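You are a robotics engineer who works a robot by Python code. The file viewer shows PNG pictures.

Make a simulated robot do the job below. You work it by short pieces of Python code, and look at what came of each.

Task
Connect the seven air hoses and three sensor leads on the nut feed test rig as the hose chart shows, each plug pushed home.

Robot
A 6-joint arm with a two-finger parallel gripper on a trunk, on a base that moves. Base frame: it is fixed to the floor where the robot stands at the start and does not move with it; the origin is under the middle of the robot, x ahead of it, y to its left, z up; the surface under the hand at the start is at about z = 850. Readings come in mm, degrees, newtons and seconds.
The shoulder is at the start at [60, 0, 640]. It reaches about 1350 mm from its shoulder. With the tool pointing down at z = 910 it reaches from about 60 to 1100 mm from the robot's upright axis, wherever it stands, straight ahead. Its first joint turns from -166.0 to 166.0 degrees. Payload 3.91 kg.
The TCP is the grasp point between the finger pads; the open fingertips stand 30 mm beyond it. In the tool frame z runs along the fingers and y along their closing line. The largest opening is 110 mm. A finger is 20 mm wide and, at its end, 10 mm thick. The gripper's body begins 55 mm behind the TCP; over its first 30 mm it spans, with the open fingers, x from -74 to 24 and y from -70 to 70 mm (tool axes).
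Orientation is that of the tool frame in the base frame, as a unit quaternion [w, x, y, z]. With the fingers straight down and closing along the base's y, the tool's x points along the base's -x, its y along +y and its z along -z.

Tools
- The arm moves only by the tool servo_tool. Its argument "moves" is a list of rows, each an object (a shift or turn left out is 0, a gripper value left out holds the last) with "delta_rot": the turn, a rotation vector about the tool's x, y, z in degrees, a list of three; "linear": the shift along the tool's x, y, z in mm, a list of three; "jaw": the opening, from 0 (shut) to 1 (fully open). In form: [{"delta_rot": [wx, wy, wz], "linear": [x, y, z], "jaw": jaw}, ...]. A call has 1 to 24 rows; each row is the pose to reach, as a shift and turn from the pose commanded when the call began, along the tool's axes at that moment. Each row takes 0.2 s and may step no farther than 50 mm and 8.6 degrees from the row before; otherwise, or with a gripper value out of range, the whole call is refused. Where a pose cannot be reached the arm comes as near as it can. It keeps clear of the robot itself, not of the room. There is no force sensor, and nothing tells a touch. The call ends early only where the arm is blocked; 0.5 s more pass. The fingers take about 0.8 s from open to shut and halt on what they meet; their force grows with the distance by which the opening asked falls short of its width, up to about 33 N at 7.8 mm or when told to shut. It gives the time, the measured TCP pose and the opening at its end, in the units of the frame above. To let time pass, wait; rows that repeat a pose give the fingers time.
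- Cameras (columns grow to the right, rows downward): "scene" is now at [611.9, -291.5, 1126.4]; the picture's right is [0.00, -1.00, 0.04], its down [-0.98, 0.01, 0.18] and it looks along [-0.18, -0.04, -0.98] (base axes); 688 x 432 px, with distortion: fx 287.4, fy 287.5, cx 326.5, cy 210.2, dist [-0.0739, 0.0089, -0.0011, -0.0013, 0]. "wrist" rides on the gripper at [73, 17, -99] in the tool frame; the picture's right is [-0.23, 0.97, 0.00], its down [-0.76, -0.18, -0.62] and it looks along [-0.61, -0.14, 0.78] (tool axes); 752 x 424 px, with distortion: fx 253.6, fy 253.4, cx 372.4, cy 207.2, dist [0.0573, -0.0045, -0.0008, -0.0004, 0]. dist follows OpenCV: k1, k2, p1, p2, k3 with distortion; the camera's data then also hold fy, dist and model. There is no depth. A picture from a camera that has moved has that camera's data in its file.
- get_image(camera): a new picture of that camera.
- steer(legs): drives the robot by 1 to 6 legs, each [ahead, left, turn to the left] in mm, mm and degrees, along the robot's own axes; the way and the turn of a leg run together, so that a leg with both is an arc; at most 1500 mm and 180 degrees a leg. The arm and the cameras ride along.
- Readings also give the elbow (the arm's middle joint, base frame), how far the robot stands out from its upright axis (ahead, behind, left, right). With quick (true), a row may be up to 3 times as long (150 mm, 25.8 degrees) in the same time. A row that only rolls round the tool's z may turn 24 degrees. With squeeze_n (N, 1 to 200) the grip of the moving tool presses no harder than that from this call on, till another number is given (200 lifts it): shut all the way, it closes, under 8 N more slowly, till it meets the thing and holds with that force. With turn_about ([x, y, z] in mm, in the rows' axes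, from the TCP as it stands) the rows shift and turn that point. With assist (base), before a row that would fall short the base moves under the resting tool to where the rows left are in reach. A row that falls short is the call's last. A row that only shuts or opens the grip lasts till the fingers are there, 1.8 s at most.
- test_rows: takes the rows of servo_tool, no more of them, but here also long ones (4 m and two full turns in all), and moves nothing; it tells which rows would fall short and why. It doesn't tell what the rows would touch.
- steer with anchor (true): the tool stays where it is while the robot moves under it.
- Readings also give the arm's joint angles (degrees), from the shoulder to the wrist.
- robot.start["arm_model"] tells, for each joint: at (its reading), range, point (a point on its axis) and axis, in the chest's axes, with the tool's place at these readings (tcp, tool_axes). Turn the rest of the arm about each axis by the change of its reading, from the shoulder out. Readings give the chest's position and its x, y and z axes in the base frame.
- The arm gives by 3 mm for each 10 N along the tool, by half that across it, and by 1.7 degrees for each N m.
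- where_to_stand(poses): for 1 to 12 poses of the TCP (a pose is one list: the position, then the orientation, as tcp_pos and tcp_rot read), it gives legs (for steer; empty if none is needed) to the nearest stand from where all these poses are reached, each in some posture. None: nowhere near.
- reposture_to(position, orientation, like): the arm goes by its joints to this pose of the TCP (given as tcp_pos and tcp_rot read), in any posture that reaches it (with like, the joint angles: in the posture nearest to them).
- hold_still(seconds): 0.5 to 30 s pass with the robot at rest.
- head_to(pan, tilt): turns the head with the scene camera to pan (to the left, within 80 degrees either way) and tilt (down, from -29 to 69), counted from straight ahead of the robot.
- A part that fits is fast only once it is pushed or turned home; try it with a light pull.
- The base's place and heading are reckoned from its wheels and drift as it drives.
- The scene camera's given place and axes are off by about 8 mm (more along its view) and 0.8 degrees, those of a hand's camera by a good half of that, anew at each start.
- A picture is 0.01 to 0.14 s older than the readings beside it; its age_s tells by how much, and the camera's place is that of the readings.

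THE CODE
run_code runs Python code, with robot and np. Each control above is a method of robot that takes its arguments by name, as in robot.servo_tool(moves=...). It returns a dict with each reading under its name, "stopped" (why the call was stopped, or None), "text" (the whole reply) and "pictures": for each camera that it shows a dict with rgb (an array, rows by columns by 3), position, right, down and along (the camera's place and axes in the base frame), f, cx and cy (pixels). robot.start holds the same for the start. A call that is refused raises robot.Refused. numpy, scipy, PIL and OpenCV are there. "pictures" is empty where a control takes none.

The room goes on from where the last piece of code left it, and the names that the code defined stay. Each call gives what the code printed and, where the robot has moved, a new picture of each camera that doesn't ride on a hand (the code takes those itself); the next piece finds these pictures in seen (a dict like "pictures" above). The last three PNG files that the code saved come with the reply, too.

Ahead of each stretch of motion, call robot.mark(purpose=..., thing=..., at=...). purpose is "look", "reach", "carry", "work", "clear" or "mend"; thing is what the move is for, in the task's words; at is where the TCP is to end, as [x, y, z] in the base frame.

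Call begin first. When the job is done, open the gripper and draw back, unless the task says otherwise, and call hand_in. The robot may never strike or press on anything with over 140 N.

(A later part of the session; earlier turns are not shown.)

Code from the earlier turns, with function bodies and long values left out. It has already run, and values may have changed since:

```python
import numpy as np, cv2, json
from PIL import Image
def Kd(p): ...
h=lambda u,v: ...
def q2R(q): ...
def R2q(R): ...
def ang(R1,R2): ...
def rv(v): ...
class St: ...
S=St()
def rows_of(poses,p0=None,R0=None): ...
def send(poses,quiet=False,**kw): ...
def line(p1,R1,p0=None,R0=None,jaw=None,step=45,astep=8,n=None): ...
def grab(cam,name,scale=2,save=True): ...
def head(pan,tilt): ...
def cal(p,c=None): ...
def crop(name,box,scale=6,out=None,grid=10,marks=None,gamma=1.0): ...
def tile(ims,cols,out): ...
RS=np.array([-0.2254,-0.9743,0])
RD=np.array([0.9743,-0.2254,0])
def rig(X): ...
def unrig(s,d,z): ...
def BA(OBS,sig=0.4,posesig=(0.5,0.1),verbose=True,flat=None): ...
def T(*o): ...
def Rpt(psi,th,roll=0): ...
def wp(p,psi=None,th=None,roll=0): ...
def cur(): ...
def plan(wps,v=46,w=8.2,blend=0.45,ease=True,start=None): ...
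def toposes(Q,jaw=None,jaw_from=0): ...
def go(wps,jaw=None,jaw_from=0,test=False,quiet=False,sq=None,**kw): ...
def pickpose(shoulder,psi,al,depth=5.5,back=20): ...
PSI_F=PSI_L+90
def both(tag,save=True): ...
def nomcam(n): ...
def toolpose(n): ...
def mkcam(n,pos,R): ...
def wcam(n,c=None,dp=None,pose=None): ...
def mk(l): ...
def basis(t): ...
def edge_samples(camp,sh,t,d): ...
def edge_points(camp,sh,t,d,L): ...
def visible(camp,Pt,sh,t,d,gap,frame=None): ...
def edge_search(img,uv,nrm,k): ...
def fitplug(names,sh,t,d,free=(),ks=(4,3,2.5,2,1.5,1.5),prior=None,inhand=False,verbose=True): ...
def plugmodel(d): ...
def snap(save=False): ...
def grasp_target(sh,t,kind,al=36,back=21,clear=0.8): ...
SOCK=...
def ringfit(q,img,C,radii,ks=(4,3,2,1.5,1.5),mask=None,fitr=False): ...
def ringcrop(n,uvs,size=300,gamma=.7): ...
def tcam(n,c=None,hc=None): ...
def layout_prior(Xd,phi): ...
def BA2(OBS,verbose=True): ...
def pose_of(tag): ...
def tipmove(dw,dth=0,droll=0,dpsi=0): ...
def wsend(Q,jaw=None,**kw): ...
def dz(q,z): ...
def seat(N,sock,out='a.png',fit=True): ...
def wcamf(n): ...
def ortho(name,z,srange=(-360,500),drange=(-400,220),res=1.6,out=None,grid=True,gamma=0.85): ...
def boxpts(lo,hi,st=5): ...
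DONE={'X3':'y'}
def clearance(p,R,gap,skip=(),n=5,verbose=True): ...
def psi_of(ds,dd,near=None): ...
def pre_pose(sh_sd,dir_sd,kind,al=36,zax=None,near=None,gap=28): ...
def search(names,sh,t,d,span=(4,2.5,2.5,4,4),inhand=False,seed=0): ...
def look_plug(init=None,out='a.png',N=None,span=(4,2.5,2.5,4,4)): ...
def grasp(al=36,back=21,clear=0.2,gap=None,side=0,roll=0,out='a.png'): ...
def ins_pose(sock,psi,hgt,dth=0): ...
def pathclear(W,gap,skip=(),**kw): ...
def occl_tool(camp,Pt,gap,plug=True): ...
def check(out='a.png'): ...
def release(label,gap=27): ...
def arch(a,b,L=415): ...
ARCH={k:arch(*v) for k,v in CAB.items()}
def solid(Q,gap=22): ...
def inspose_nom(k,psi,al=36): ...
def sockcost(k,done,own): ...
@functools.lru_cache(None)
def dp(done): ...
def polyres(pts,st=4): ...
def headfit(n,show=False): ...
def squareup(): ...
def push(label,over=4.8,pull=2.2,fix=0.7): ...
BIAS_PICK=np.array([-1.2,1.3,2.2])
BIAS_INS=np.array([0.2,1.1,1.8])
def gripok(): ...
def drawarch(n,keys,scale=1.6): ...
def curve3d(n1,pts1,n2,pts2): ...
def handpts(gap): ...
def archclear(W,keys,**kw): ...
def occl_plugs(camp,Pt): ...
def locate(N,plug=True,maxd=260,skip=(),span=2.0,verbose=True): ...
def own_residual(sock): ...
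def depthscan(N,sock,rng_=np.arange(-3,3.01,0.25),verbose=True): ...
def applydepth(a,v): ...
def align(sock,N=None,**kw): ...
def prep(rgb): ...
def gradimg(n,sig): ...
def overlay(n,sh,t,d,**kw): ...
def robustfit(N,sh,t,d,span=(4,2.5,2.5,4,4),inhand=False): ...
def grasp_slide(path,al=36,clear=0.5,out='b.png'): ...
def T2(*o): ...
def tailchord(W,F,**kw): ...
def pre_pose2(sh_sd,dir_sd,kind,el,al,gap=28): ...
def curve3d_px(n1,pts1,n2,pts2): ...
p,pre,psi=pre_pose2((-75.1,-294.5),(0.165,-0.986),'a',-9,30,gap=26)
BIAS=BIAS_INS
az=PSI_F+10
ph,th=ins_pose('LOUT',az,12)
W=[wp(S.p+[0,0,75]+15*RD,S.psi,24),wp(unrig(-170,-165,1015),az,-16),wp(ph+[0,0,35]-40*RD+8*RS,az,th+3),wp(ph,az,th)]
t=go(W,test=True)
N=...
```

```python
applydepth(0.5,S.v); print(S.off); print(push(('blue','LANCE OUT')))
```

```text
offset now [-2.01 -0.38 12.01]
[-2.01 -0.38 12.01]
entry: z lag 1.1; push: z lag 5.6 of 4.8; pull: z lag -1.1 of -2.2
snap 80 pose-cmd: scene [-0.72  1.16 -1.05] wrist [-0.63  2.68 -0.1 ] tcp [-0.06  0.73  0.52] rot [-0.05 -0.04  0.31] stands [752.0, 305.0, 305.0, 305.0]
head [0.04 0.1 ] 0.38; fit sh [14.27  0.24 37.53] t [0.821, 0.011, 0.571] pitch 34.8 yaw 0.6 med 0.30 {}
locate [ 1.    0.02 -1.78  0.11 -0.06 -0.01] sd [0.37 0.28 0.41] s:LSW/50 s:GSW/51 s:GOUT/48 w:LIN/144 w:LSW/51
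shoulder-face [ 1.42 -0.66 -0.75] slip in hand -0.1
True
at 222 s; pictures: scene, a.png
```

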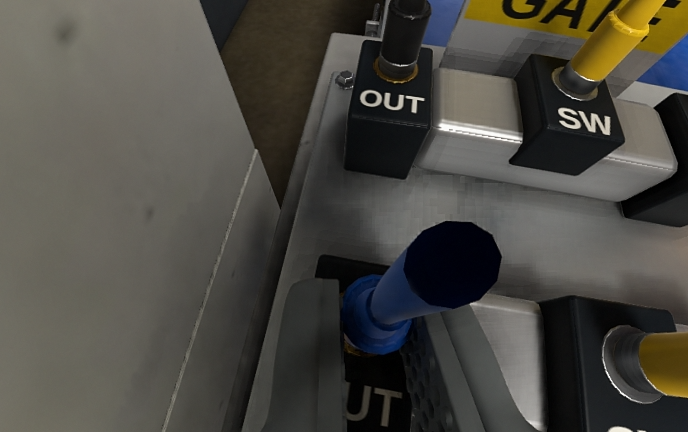

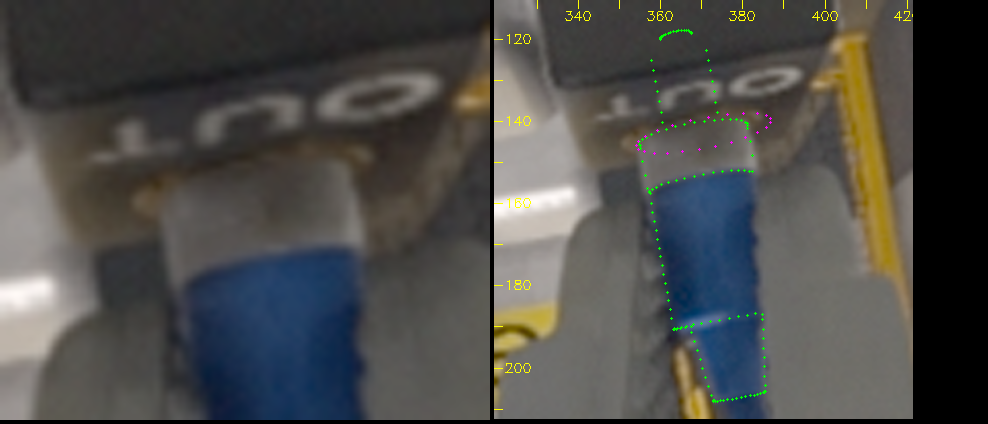

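```python
BIAS=BIAS_PICK; kind0=S.kind; exp0=S.exp
DONE['LOUT']='a'
for sh_ in [(335,-115),(320,-125),(290,-150),(250,-180),(200,-210)]:
    for hd in (-15,-30,-45,-60):
        print(sh_,hd,end=' ')
        p,pre,psi=pre_pose(sh_,(np.cos(np.radians(hd)),np.sin(np.radians(hd))),'a',al=34,gap=26)
        print('        ',{k:int(solid((ARCH[k]-p-BIAS)@Rpt(psi,34),14).min()) for k in ('p','2b','x3')})
print('left plug c3'); p,pre,psi=pre_pose((-69,-124),(-1,0.02),'a',gap=26); print({k:int(solid((ARCH[k]-p-BIAS)@Rpt(psi,36),14).min()) for k in ('p','2b','1a')})
```

```text
(335, -115) -15 psi 242.0 head/Pblk -2  finger/table 1  head/plate 10  head/mbase 14  head/table 17
         {'p': 36, '2b': 104, 'x3': 83}
(335, -115) -30 psi 227.0 head/Pblk 1  finger/table 1  head/Crod 8  head/plate 10  head/CLAMP 14
         {'p': -4, '2b': 104, 'x3': 60}
(335, -115) -45 psi 212.0 head/CLAMP -11  head/Crod -5  head/Pblk -3  finger/table 1  head/plate 10
         {'p': -10, '2b': 113, 'x3': 4}
(335, -115) -60 psi 197.0 head/CLAMP -24  head/Crod -4  finger/table 1  head/plate 10  head/CSW 14
         {'p': -12, '2b': 151, 'x3': -22}
(320, -125) -15 psi 242.0 finger/table 1  head/Pblk 8  head/plate 10  head/mbase 11  head/table 17
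         {'p': 48, '2b': 93, 'x3': 99}
(320, -125) -30 psi 227.0 head/Pblk -5  finger/table 1  head/plate 10  head/mbase 12  head/table 17
         {'p': 4, '2b': 96, 'x3': 76}
(320, -125) -45 psi 212.0 head/Pblk -5  head/Crod -4  head/CLAMP 1  finger/table 1  head/plate 10
         {'p': -12, '2b': 100, 'x3': 19}
(320, -125) -60 psi 197.0 head/CLAMP -21  head/Crod -4  finger/table 1  head/Pblk 8  head/plate 10
         {'p': -11, '2b': 136, 'x3': -12}
(290, -150) -15 psi 242.0 finger/table 1  head/table 17  head/plate 24  head/mbase 33  head/Pblk 33
         {'p': 77, '2b': 83, 'x3': 136}
(290, -150) -30 psi 227.0 head/Pblk -2  finger/table 1  head/plate 10  head/mbase 10  head/table 17
         {'p': 34, '2b': 83, 'x3': 113}
(290, -150) -45 psi 212.0 head/Pblk -6  finger/table 1  head/plate 10  head/mbase 10  head/table 17
         {'p': -3, '2b': 79, 'x3': 56}
(290, -150) -60 psi 197.0 head/Pblk -6  head/Crod 0  finger/table 1  head/CLAMP 7  head/plate 10
         {'p': -6, '2b': 104, 'x3': 10}
(250, -180) -15 psi 242.0 finger/table 1  head/table 17  head/plate 50  head/valves 59  head/mbase 60
         {'p': 117, '2b': 91, 'x3': 183}
(250, -180) -30 psi 227.0 finger/table 1  head/table 17  head/valves 26  head/plate 27  head/Pblk 28
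         {'p': 76, '2b': 66, 'x3': 158}
(250, -180) -45 psi 212.0 head/Pblk 1  finger/table 1  head/plate 15  head/mbase 16  head/table 17
         {'p': 33, '2b': 70, 'x3': 103}
(250, -180) -60 psi 197.0 head/Pblk -4  finger/table 1  head/plate 10  head/mbase 13  head/table 17
         {'p': 0, '2b': 71, 'x3': 53}
(200, -210) -15 psi 242.0 finger/table 1  head/table 17  body/table 64  head/plate 77  wrist/table 79
         {'p': 161, '2b': 111, 'x3': 234}
(200, -210) -30 psi 227.0 finger/table 1  head/table 17  head/plate 48  head/valves 54  head/mbase 55
         {'p': 126, '2b': 76, 'x3': 209}
(200, -210) -45 psi 212.0 finger/table 1  head/table 17  head/valves 27  head/plate 32  head/mbase 33
         {'p': 83, '2b': 57, 'x3': 156}
(200, -210) -60 psi 197.0 finger/table 1  head/Pblk 14  head/table 17  head/mbase 24  head/plate 25
         {'p': 41, '2b': 59, 'x3': 104}
left plug c3
psi 75.8 finger/table 1  head/table 13  head/plate 27  body/valves 38  finger/plate 39
{'p': 101, '2b': 75, '1a': 116}
at 222 s; pictures: none, as the robot has not moved
```

```python
BIAS=BIAS_PICK
p,pre,psi=pre_pose((-69,-124),(-1,0.0),'a',gap=26)
W=[wp(S.p-120*S.R[:,2]-6*RS),wp(unrig(-120,-170,1020),125,-8),wp(pre+[0,0,60]-8*RD,psi,28),wp(pre,psi,36)]
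pathclear(W,28); archclear(W,['1a','2b','x2']); t=go(W,test=True)
if 'every row is in reach' in t['text']:
    release(('blue','LANCE OUT'),gap=28)
    robot.mark(purpose='reach', thing='black air hose plug for port 1B', at=[float(x) for x in p])
    go(W,jaw=0.24,jaw_from=4)
    N=look_plug(span=(4,3,3,5,5)); Image.fromarray(drawarch(N[1],[],1.6)).save('b.png')
```

```text
psi 77.0 finger/table 1  head/table 13  head/plate 25  body/valves 36  finger/plate 38
0:finger/plug LOUT+ 17 | 1:wrist/wall 56 | 2:wrist/wall 63 | 3:wrist/wall 70 | 4:wrist/wall 69 | 5:wrist/wall 69 | 6:wrist/wall 74 | 7:wrist/wall 85 | 8:cam/wall 100 | 9:cam/wall 109 | 10:cam/wall 121 | 11:finger/table 130 | 12:finger/table 126 | 13:finger/table 119 | 14:finger/table 112 | 15:finger/table 104 | 16:head/plug 2B+ 93 | 17:head/valves 78 | 18:finger/table 51 | 19:finger/table 29
arch: {'1a': [16, 85, 115, 108, 108, 108, 114, 125, 127, 121, 119], '2b': [98, 158, 173, 172, 156, 135, 112, 93, 88, 78, 72], 'x2': [50, 92, 120, 135, 124, 127, 140, 150, 150, 150, 148]}
20 rows; every row is in reach
t 227.2 tcp [ 552.  -199.8  908.9] err [-0.74  1.18  2.05] ang 0.22 gap 27.0 J [34.4, -1.1, 0.0, 112.6, 33.3, 84.5, 60.6] stopped None
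snap 81 pose-cmd: scene [-0.3   1.28  2.18] wrist [-1.24  0.22  1.84] tcp [-0.74  1.18  2.05] rot [-0.13  0.22 -0.1 ] stands [604.0, 305.0, 305.0, 392.0]
head [-0.04  0.14] 0.71; score 0.95 fit sh [ 4.33 -1.21 65.79] t [0.819, 0.008, 0.574] pitch 35.0 yaw 0.5 med 0.41 {}
world sh [ -67.25 -124.79  858.07] elev 0.8 psi 76.4
at 227 s; pictures: scene, a.png, b.png
```

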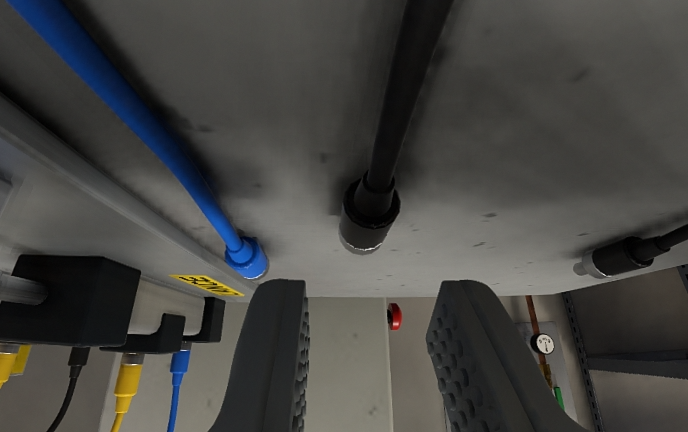

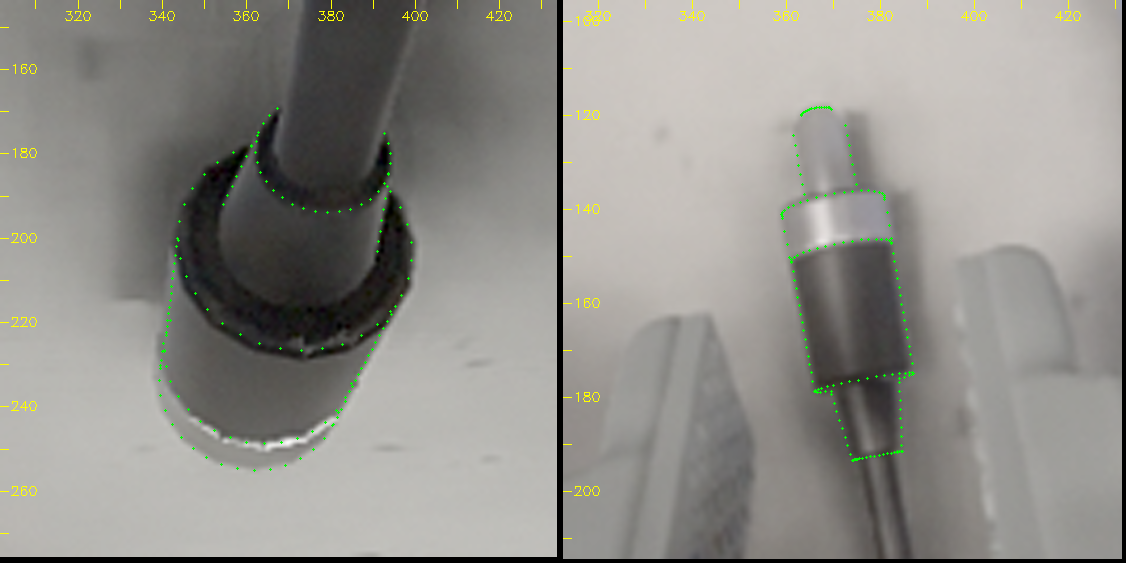

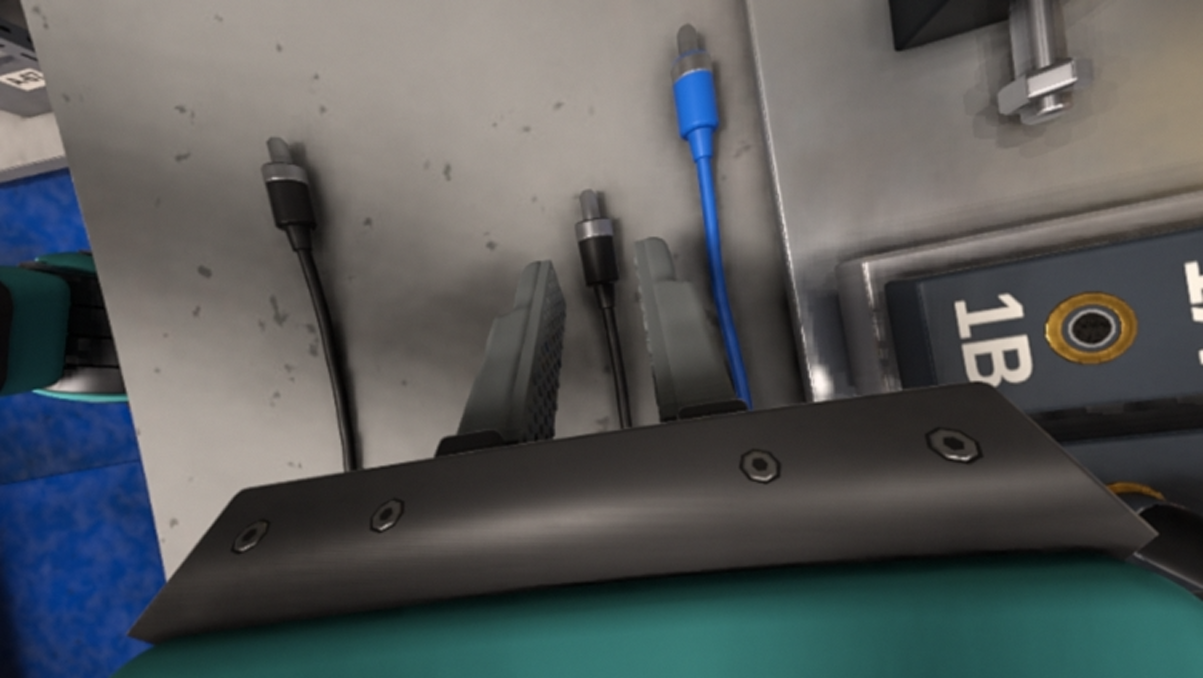

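```python
grasp(out='b.png',clear=0.3); print(gripok(), S.last['finger_gap'])
squareup(); BIAS=BIAS_INS
def dragsim(W,F0,L=420,lam=110,verbose=True,**kw):
    F=np.array(F0,float); Q=plan(W,v=8,w=2,ease=False); hd=np.array([1.,0]); nose=F+47*hd; mx=0
    for q in Q:
        R=Rpt(*q[3:]); T=rig(q[:3]+R@(S.sh-36.5*S.t)); tw=-(R@S.t); tr=np.array([tw@RS,tw@RD,tw[2]])
        for _ in range(400):
            c=np.array([*F,858])-T; ch=np.linalg.norm(c); al=np.arccos(np.clip(tr@c/ch,-1,1)); be=np.arcsin(abs(c[2])/ch)
            l=lam*np.sqrt(max(np.cos(be),0.3))
            if ch+2*l*(1-np.cos(al/2))+0.5*2*l*(1-np.cos(be/2))<=L: break
            u=-c[:2]/np.linalg.norm(c[:2]); F=F+u*1.0
            hd=(nose-F)/np.linalg.norm(nose-F); nose=F+47*hd
    if verbose: print('exit',np.round(F),'nose',np.round(nose))
    return F,nose
for az in (PSI_F-15,PSI_F-8,PSI_F):
    ph,th=ins_pose('1B',az,12); print(az,th,rig(ph),end=' '); clearance(dz(ph,-24),Rpt(az,th),28)
    print({k:int(solid((ARCH[k]-dz(ph,-24)-BIAS)@Rpt(az,th),14).min()) for k in ('1a','x2','2a','2b')})
az=PSI_F-8; ph,th=ins_pose('1B',az,12)
for apex in [(-30,-350,1150,110,-5),(-60,-380,1100,120,-25),(-60,-400,1080,125,-35),(-50,-420,1080,125,-35),(-40,-440,1060,125,-35)]:
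    W=[wp(S.p+[0,0,70]-25*RD,S.psi,28),wp(unrig(*apex[:3]),apex[3],apex[4]),wp(unrig(-25,-150,1000),az-4,th+2),wp(ph+[0,0,16]-45*RD,az,th),wp(ph,az,th)]
    print(apex,len(plan(W)),np.round(rig(plan(W)[:,:3])[:,1].min()),end=' '); dragsim(W,(390,-128))
```

```text
t 228.9 tcp [ 553.5 -189.   881.1] err [-0.44  0.32  1.88] ang 0.16 gap 13.4 J [33.4, -1.0, 0.0, 115.4, 34.1, 80.9, 59.8] stopped None
snap 82 pose-cmd: scene [-0.12  1.42  1.97] wrist [-1.22  0.35  2.26] tcp [-0.44  0.32  1.88] rot [-0.18 -0.1   0.05] stands [605.0, 305.0, 305.0, 380.0]
head [-0.02  0.18] 0.53; score 0.93 fit sh [10.9   0.53 36.64] t [0.809, 0.012, 0.587] pitch 36.0 yaw 0.7 med 0.23 {}
depth 6.9 back 20.8
True 13.4
151.97403438378234 -54.0256543489188 [ -6.29 -20.63 950.18] finger/valves 5  finger/plug 2B 18  finger/plug 2B+ 20  finger/plug 1A 32  finger/plug 1A+ 35
{'1a': 41, 'x2': 76, '2a': 59, '2b': 25}
158.97403438378234 -54.0256543489188 [ -3.51 -21.19 950.18] finger/valves 5  finger/plug 2B 18  finger/plug 2B+ 20  finger/plug 1A 34  finger/mbase 36
{'1a': 45, 'x2': 81, '2a': 58, '2b': 25}
166.97403438378234 -54.0256543489188 [ -0.27 -21.42 950.18] finger/valves 5  finger/plug 2B 16  finger/plug 2B+ 16  finger/plug 1A 36  finger/mbase 36
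{'1a': 46, 'x2': 86, '2a': 55, '2b': 23}
(-30, -350, 1150, 110, -5) 20 -304.0 exit [ 224. -182.] nose [ 267. -165.]
(-60, -380, 1100, 120, -25) 20 -328.0 exit [ 205. -192.] nose [ 248. -173.]
(-60, -400, 1080, 125, -35) 21 -343.0 exit [ 199. -199.] nose [ 242. -178.]
(-50, -420, 1080, 125, -35) 21 -359.0 exit [ 203. -204.] nose [ 244. -182.]
(-40, -440, 1060, 125, -35) 21 -375.0 exit [ 220. -202.] nose [ 261. -179.]
at 229 s; pictures: scene, b.png
```

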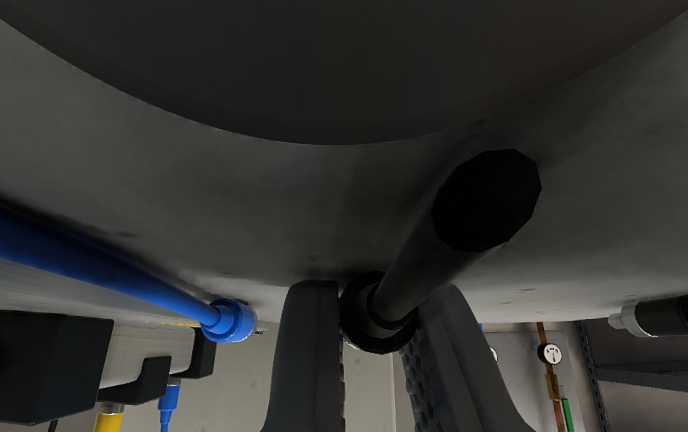

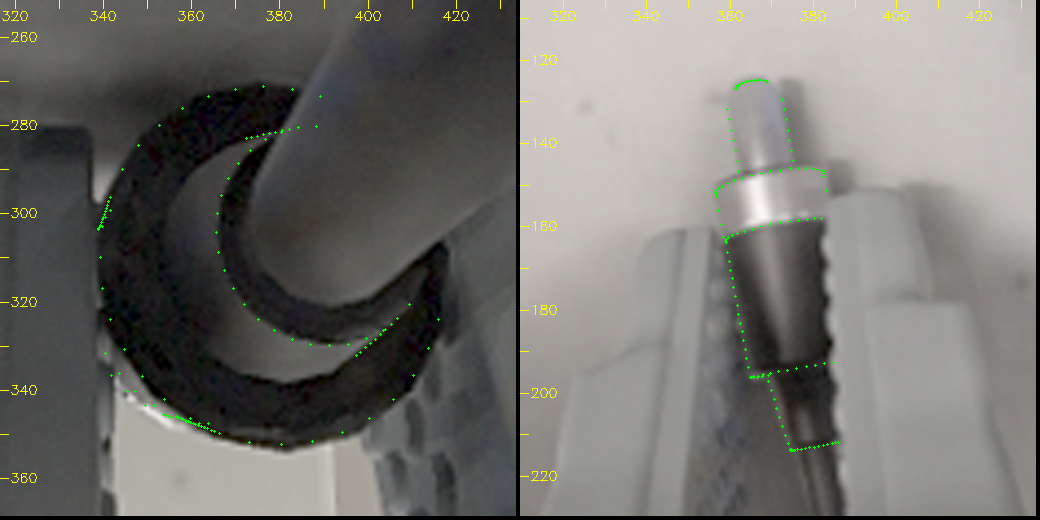

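```python
for mid,apex in [((20,-330,980,100,10),(-30,-390,1090,120,-25)),((30,-340,980,105,5),(-20,-400,1090,125,-30)),((40,-340,990,105,5),(0,-400,1110,125,-30)),((50,-330,1000,105,0),(10,-390,1130,130,-35)),((20,-330,1000,105,0),(-20,-380,1110,130,-35))]:
    W=[wp(S.p+[0,0,60]-25*RD,S.psi,30),wp(unrig(*mid[:3]),*mid[3:]),wp(unrig(*apex[:3]),*apex[3:])]
    print(mid,apex,len(plan(W)),end=' '); dragsim(W,(390,-128))
t=go(W,test=True); pathclear(W,14)
```

```text
(20, -330, 980, 100, 10) (-30, -390, 1090, 120, -25) 12 exit [ 204. -237.] nose [ 244. -212.]
(30, -340, 980, 105, 5) (-20, -400, 1090, 125, -30) 12 exit [ 198. -247.] nose [ 238. -221.]
(40, -340, 990, 105, 5) (0, -400, 1110, 125, -30) 12 exit [ 192. -257.] nose [ 231. -231.]
(50, -330, 1000, 105, 0) (10, -390, 1130, 130, -35) 13 exit [ 162. -275.] nose [ 200. -249.]
(20, -330, 1000, 105, 0) (-20, -380, 1110, 130, -35) 13 exit [ 164. -256.] nose [ 204. -231.]
13 rows; every row is in reach
0:finger/table 25 | 1:finger/table 58 | 2:finger/table 75 | 3:finger/table 86 | 4:finger/table 98 | 5:finger/table 112 | 6:finger/table 127 | 7:finger/table 143 | 8:finger/table 161 | 9:finger/table 180 | 10:finger/table 201 | 11:finger/table 221 | 12:finger/table 231
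at 229 s; pictures: scene
```

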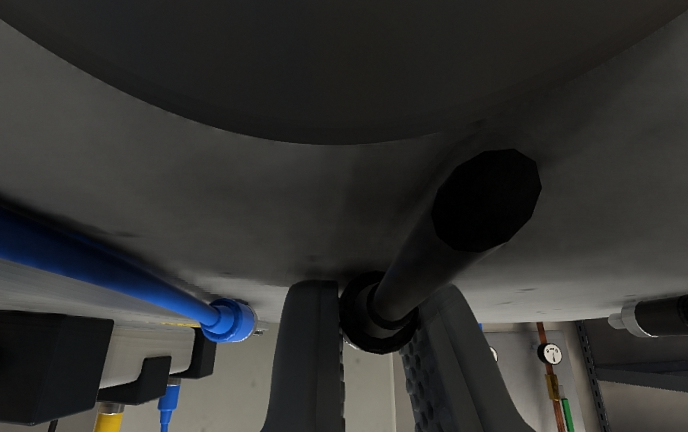

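```python
W=[wp(S.p+[0,0,60]-25*RD,S.psi,30),wp(unrig(15,-315,1000),105,0),wp(unrig(-25,-368,1102),130,-35)]
dragsim(W,(390,-128))
robot.mark(purpose='carry', thing='black air hose plug to port 1B, drawing its far end into the open', at=[float(x) for x in ph])
go(W); N=snap(save=True); ortho(N[1],857.5,(60,460),(-340,-60),2.5,out='a.png')
```

```text
exit [ 172. -242.] nose [ 212. -219.]
t 232.7 tcp [ 313.1 -144.  1102.8] err [-0.59  1.2   0.8 ] ang 0.19 gap 13.4 J [16.8, -39.7, 0.0, 119.2, -19.5, 71.3, 34.5] stopped None
snap 83 pose-cmd: scene [-0.34  1.62  0.3 ] wrist [0.57 0.02 2.13] tcp [-0.59  1.2   0.8 ] rot [-0.29  0.09  0.15] stands [367.0, 362.0, 305.0, 305.0]
at 233 s; pictures: scene, s83.png, w83.png, a.png
```

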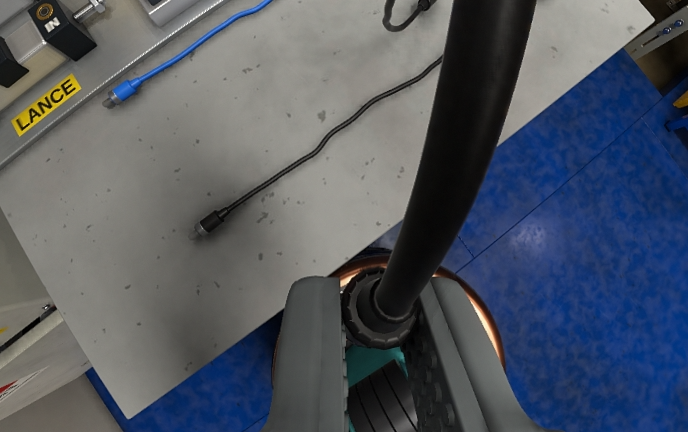

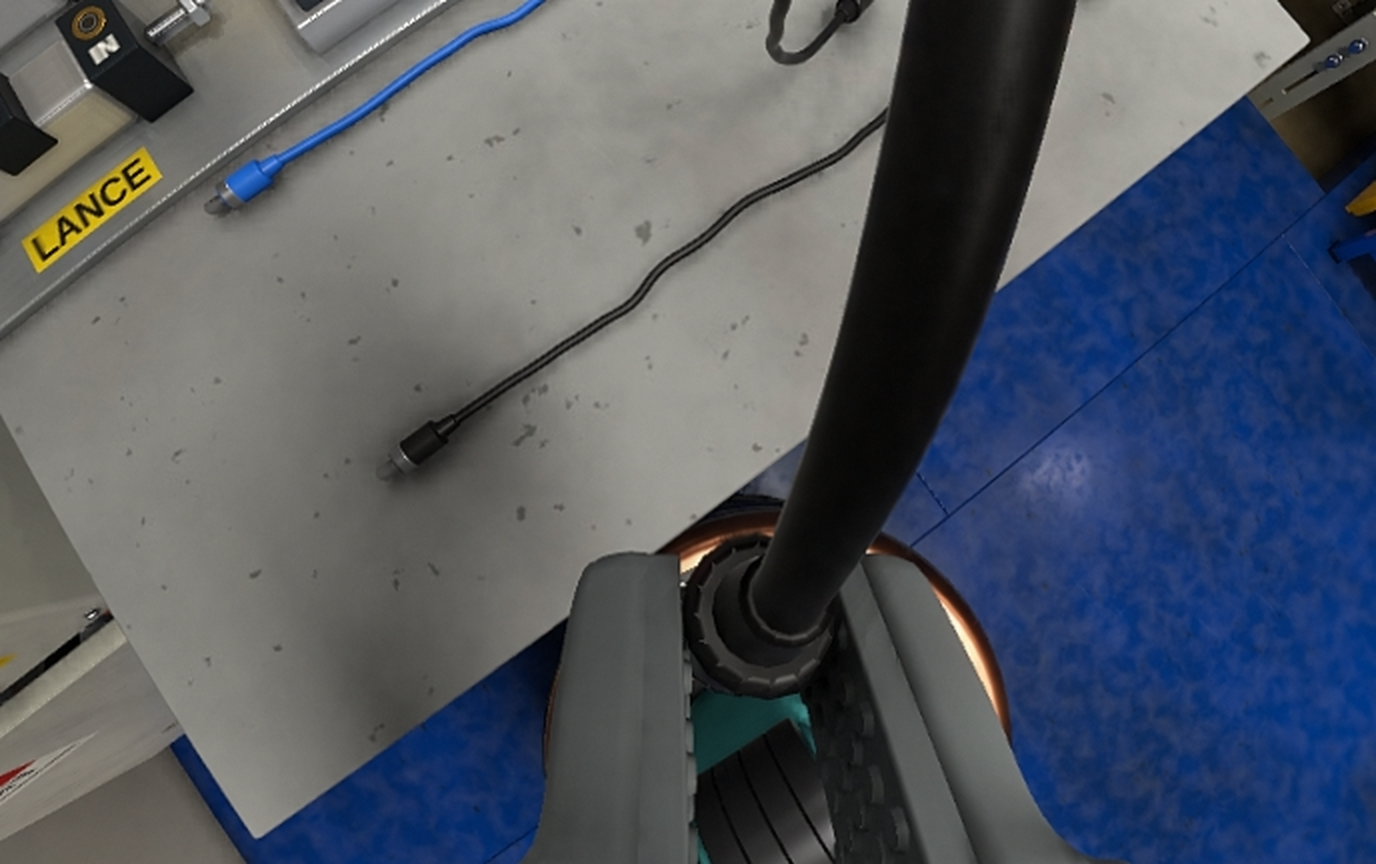

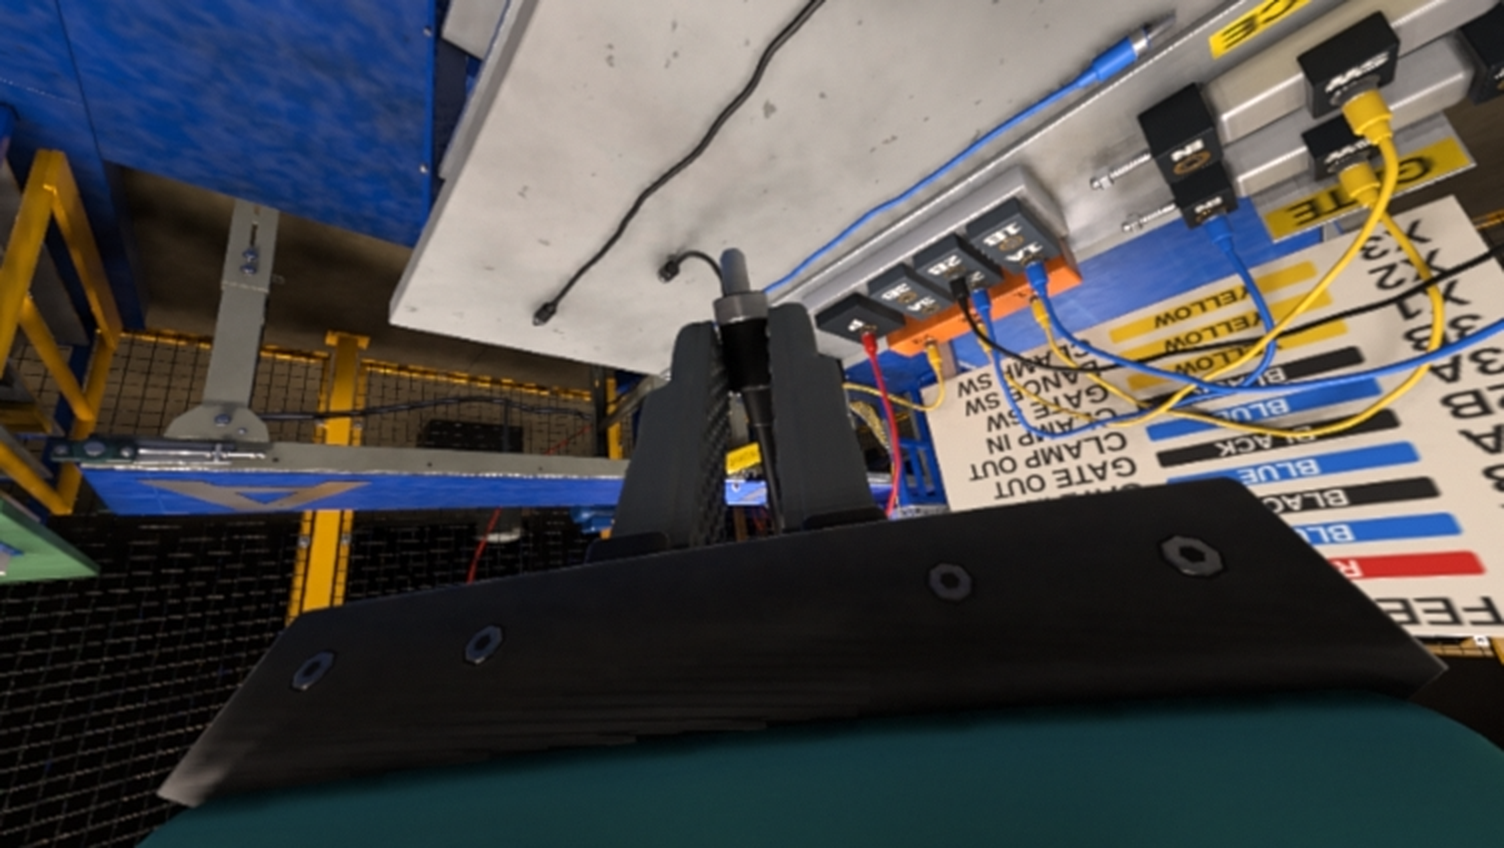

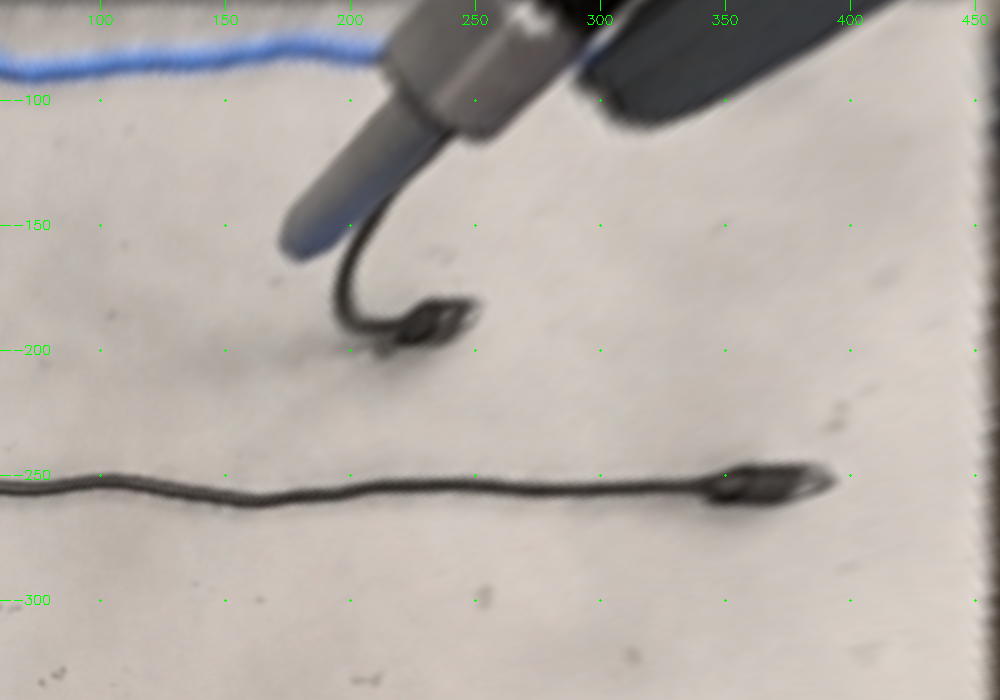

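```python
def slack(q,F,lam=110):
    R=Rpt(*q[3:]); T=rig(q[:3]+R@(S.sh-36.5*S.t)); tw=-(R@S.t); tr=np.array([tw@RS,tw@RD,tw[2]])
    c=np.array([*F,858])-T; ch=np.linalg.norm(c); al=np.arccos(np.clip(tr@c/ch,-1,1)); be=np.arcsin(abs(c[2])/ch); l=lam*np.sqrt(max(np.cos(be),0.3))
    return ch+2*l*(1-np.cos(al/2))+l*(1-np.cos(be/2))
Lc=slack(cur(),(207,-200)); print(Lc)
az=PSI_F-8; ph,th=ins_pose('1B',az,12)
for ap in [(-30,-430,1110,138,-42),(-30,-450,1115,138,-42),(-40,-460,1120,138,-42)]:
    W=[wp(unrig(*ap[:3]),*ap[3:]),wp(unrig(-25,-170,1010),az-3,th+1),wp(ph+[0,0,16]-45*RD,az,th),wp(ph,az,th)]
    print(ap,len(plan(W)),end=' '); dragsim(W,(207,-200),L=Lc)
pathclear(W,14); t=go(W,test=True)
```

```text
450.9001142643215
(-30, -430, 1110, 138, -42) 12 exit [ 166. -232.] nose [ 209. -212.]
(-30, -450, 1115, 138, -42) 12 exit [ 156. -242.] nose [ 197. -218.]
(-40, -460, 1120, 138, -42) 13 exit [ 145. -252.] nose [ 184. -226.]
0:finger/table 229 | 1:finger/table 240 | 2:finger/table 222 | 3:finger/table 206 | 4:finger/table 191 | 5:finger/table 177 | 6:finger/table 162 | 7:finger/table 147 | 8:finger/table 131 | 9:finger/valves 93 | 10:finger/valves 57 | 11:finger/plug 2B+ 34 | 12:finger/plug 2B 27
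13 rows; every row is in reach
at 233 s; pictures: scene
```

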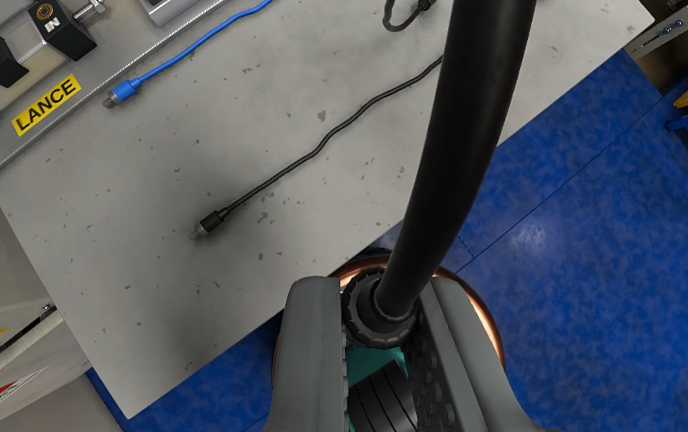

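```python
A=wp(unrig(-30,-418,1110),137,-41)
dragsim([A],(207,-200),L=Lc)
Q1=plan([A],v=30,ease=False); Q2=plan([wp(unrig(-25,-170,1010),az-3,th+1),wp(ph+[0,0,16]-45*RD,az,th),wp(ph,az,th)],start=A)
Q=np.vstack([Q1,Q2]); poses=toposes(Q,None,0); print(len(Q), robot.test_rows(moves=rows_of(poses))['text'])
robot.mark(purpose='carry', thing='black air hose plug to port 1B', at=[float(x) for x in ph])
o=send(poses); S.psi,S.th,S.roll=Q[-1][3:]
align('1B'); N=snap(save=True)
```

```text
exit [ 158. -239.] nose [ 199. -217.]
13 every row is in reach
t 237.3 tcp [ 645.1 -242.3  952.5] err [-1.64  2.01  2.32] ang 0.15 gap 13.2 J [23.0, -10.3, 0.0, 121.8, 5.7, 14.4, -6.7] stopped None
snap 84 pose-cmd: scene [-1.48  2.08  1.91] wrist [-1.69  2.28  3.19] tcp [-1.64  2.01  2.32] rot [-0.11 -0.16 -0.14] stands [679.0, 305.0, 305.0, 305.0]
head [0.16 0.02] 0.40; score 0.91 fit sh [11.32  0.42 37.23] t [0.811, 0.007, 0.585] pitch 35.8 yaw 0.4 med 0.18 {}
locate [ 0.29 -0.4  -0.81 -0.22 -0.28 -0.11] sd [0.22 0.19 0.23] s:1A/46 s:2A/47 s:2B/11 s:3B/67 s:LIN/144 s:X1/51 s:X2/52 s:X3/51 s:GIN/48 w:1A/32 w:2A/48 w:1B/144 w:2B/48 w:3B/144 w:LIN/144
tip-socket (s,d,z) [-0.21 -1.03 11.39] axis lean (s,d) [0.1  0.37] real-cmd [-1.31  1.72  1.66]
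depth scan {'1A': (0.25, 0.64), '2A': (0.0, 0.62), '1B': (0.5, 0.74), '2B': (0.0, 0.68), '3B': (0.25, 0.53), 'LIN': (0.0, 0.67), 'X1': (1.75, 0.38), 'X2': (0.5, 0.66), 'GIN': (-1.0, 0.65)}
snap 85 pose-cmd: scene [-1.48  2.08  1.91] wrist [-1.69  2.28  3.19] tcp [-1.64  2.01  2.32] rot [-0.11 -0.16 -0.14] stands [679.0, 305.0, 305.0, 305.0]
at 237 s; pictures: scene, a.png, s85.png, w85.png
```

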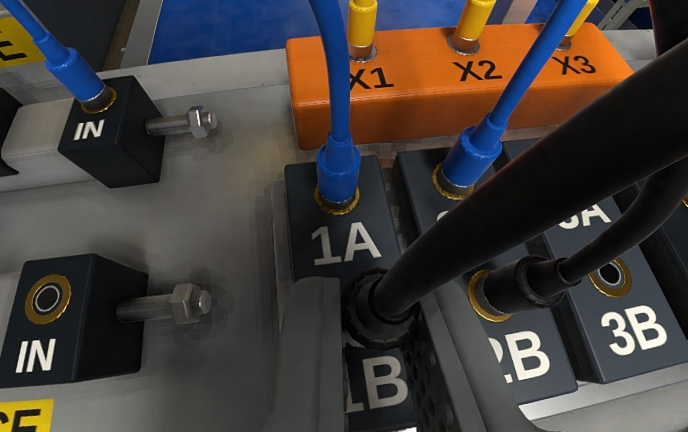

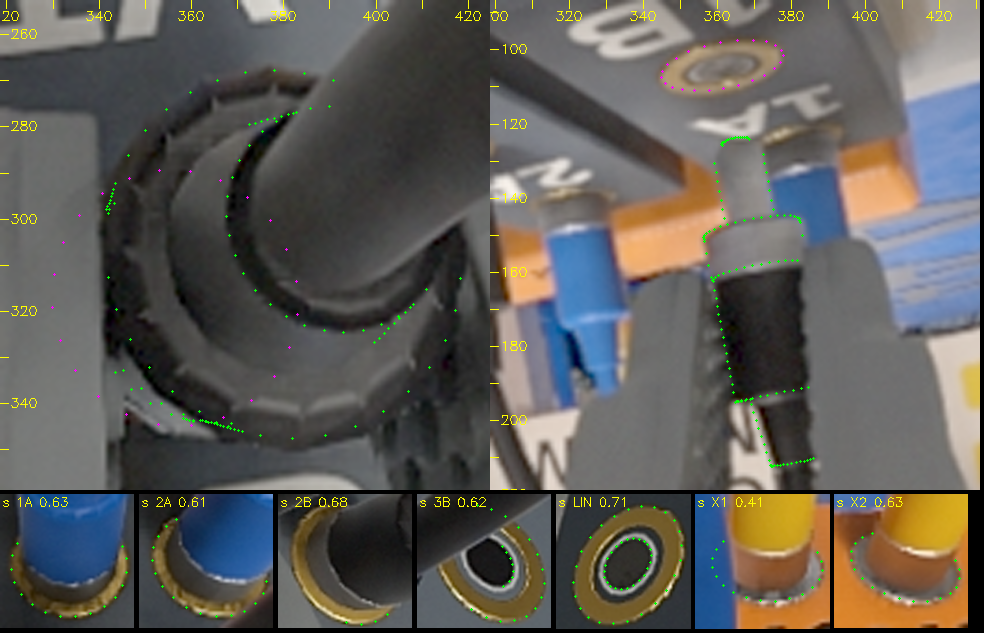

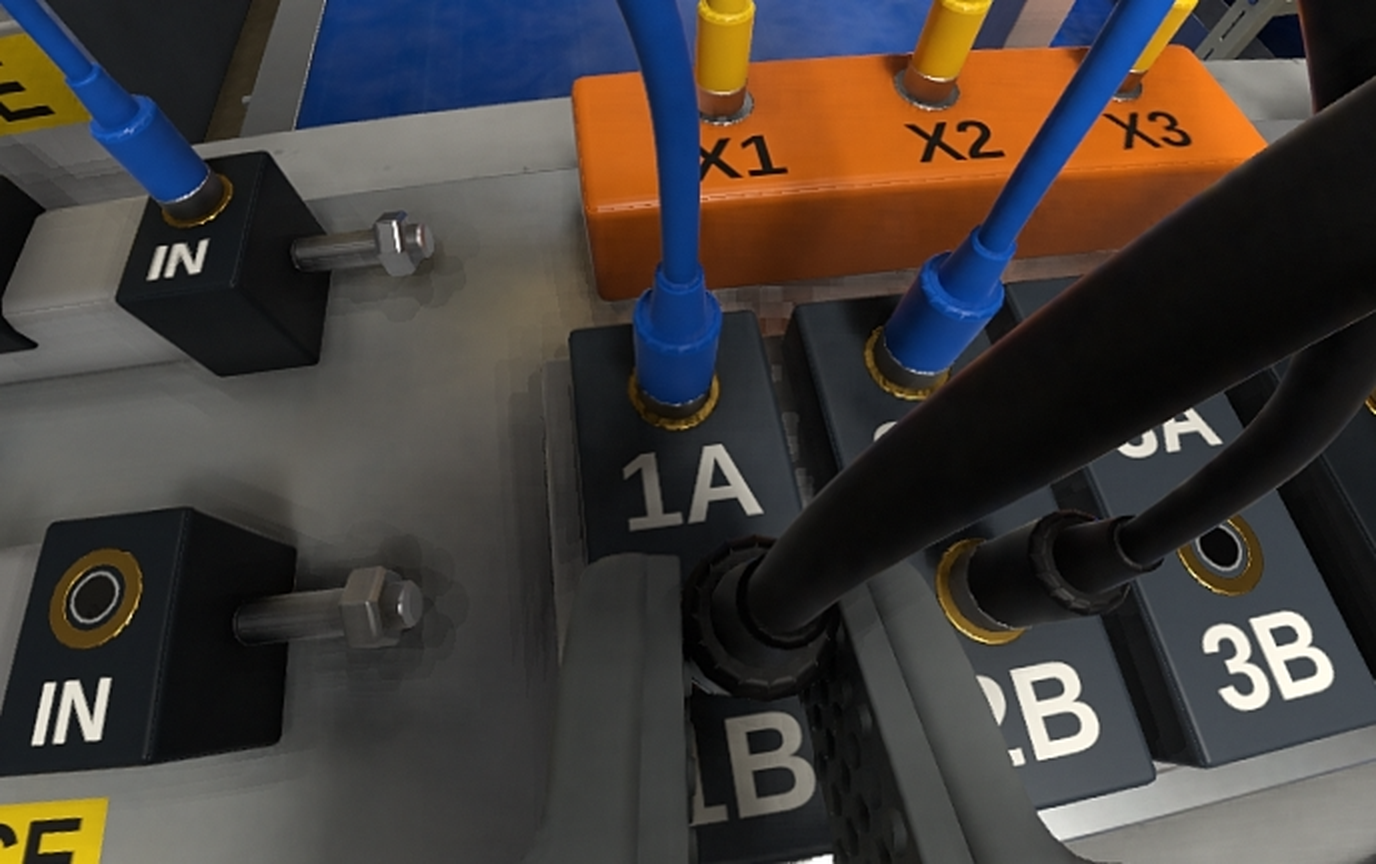

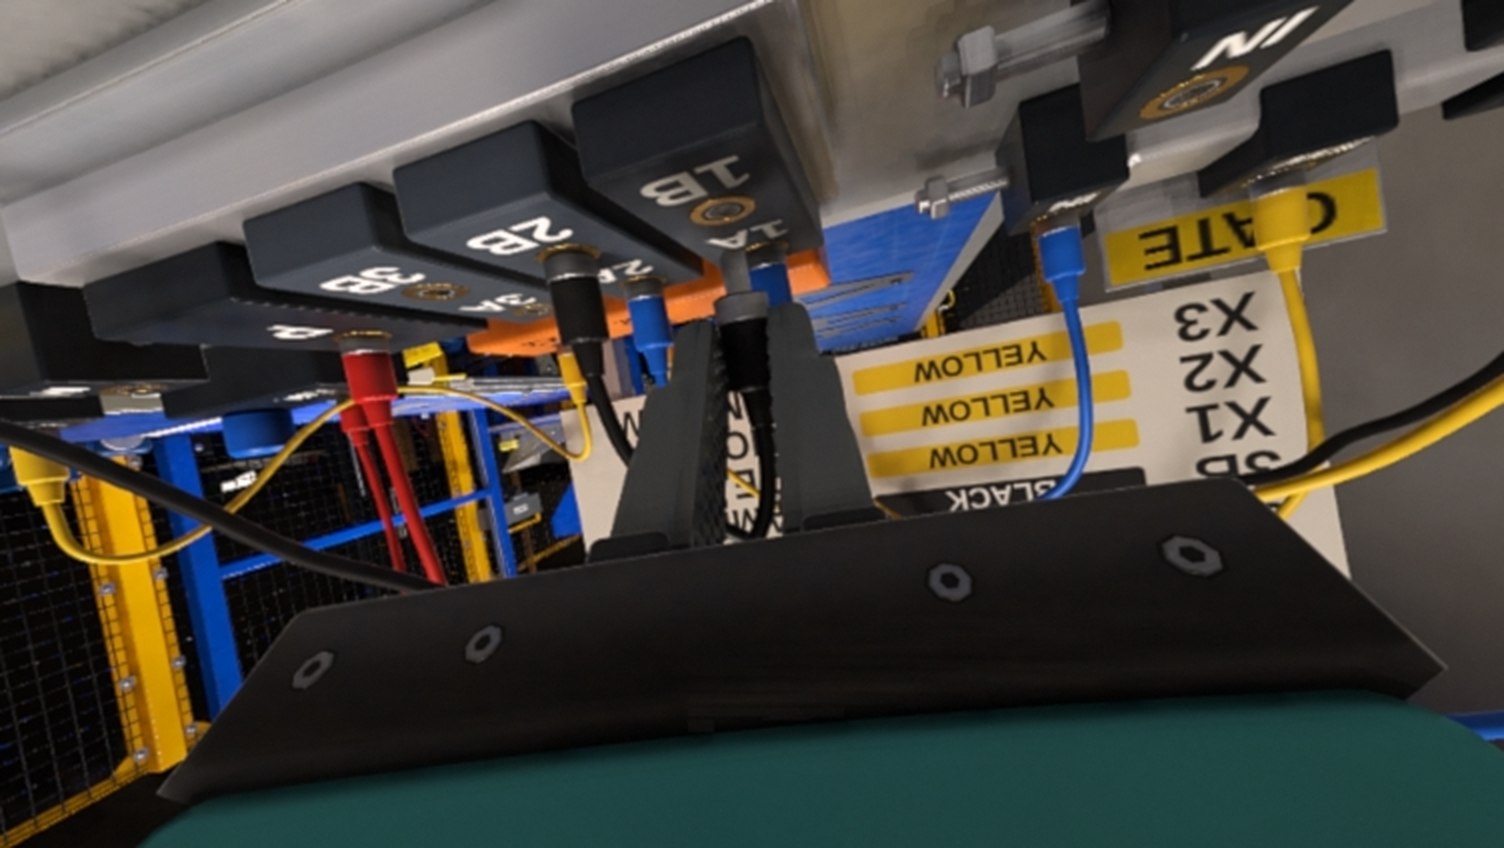

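```python
applydepth(0.25,S.v); print(push(('black','1B')))
```

```text
offset now [-0.15 -0.8  11.3 ]
entry: z lag 1.7; push: z lag 4.4 of 4.8; pull: z lag -2.2 of -2.2
snap 86 pose-cmd: scene [-0.82  1.4  -1.26] wrist [-0.05  1.33  0.28] tcp [-0.47  1.05 -0.26] rot [-0.04  0.2  -0.18] stands [681.0, 305.0, 305.0, 305.0]
head [0.18 0.06] 0.44; fit sh [11.57  0.92 37.23] t [0.81, 0.024, 0.586] pitch 35.9 yaw 1.4 med 0.28 {}
locate [ 0.07  0.02 -0.45 -0.14 -0.06  0.  ] sd [0.19 0.26 0.23] s:1A/46 s:2A/46 s:2B/35 s:LIN/10 s:X1/33 s:X2/21 s:X3/16 s:GIN/48 w:2B/48 w:3B/144 w:LIN/144
shoulder-face [-0.46  0.43 -0.41] slip in hand 0.2
True
at 240 s; pictures: scene, a.png
```

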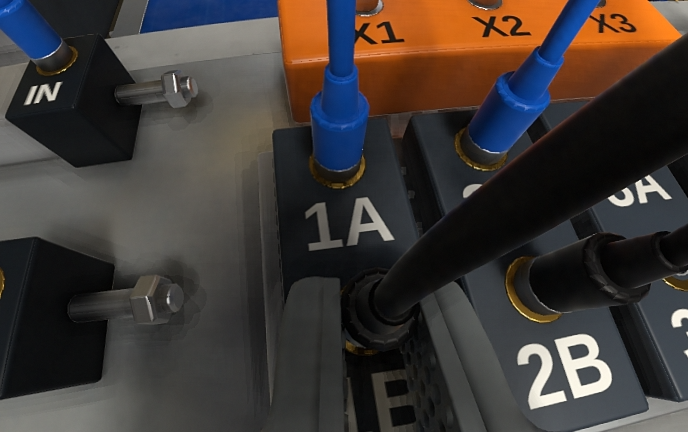

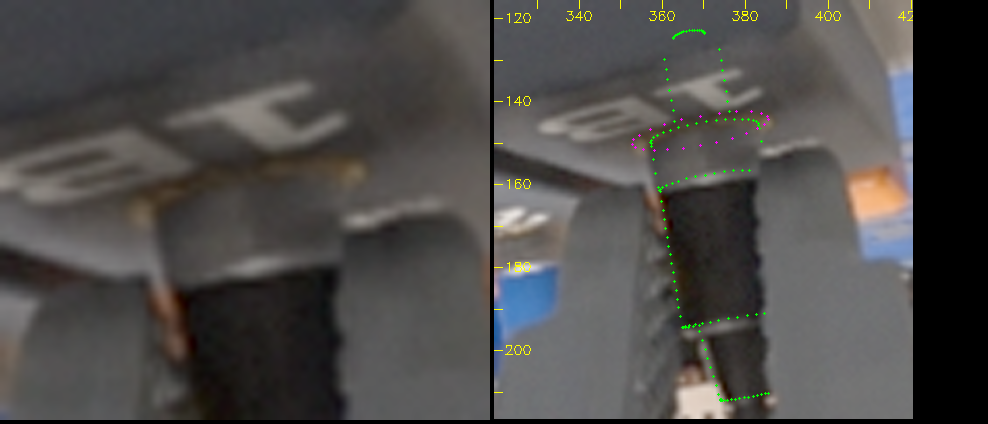

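```python
release(('black','1B'),gap=28)
robot.mark(purpose='reach', thing='free plug of the black air hose', at=[float(x) for x in unrig(175,-195,885)])
W=[wp(S.p-120*S.R[:,2]-10*RS),wp(unrig(60,-195,1040),180,-35),wp(unrig(165,-215,1045),205,-10)]
pathclear(W,28); go(W)
N=snap(save=True); headfit(N[0]); ortho(N[0],857.5,(60,380),(-320,-70),3.5,out='a.png')
```

```text
0:finger/plug 1B+ 14 | 1:finger/valves 54 | 2:finger/valves 95 | 3:finger/valves 131 | 4:finger/table 149 | 5:finger/table 156 | 6:finger/table 160 | 7:finger/table 162 | 8:finger/table 163 | 9:finger/table 165 | 10:finger/table 166
t 243.7 tcp [ 418.3 -363.6 1046.5] err [-1.63  1.2   1.5 ] ang 0.30 gap 28.3 J [49.3, -9.4, 0.0, 102.4, 9.7, 84.3, -75.2] stopped None
snap 87 pose-cmd: scene [-1.39  1.09  1.17] wrist [0.52 1.25 2.25] tcp [-1.63  1.2   1.5 ] rot [ 0.07 -0.04  0.09] stands [517.0, 305.0, 305.0, 442.0]
head [-0.24  0.28] 0.57;
at 244 s; pictures: scene, s87.png, w87.png, a.png
```

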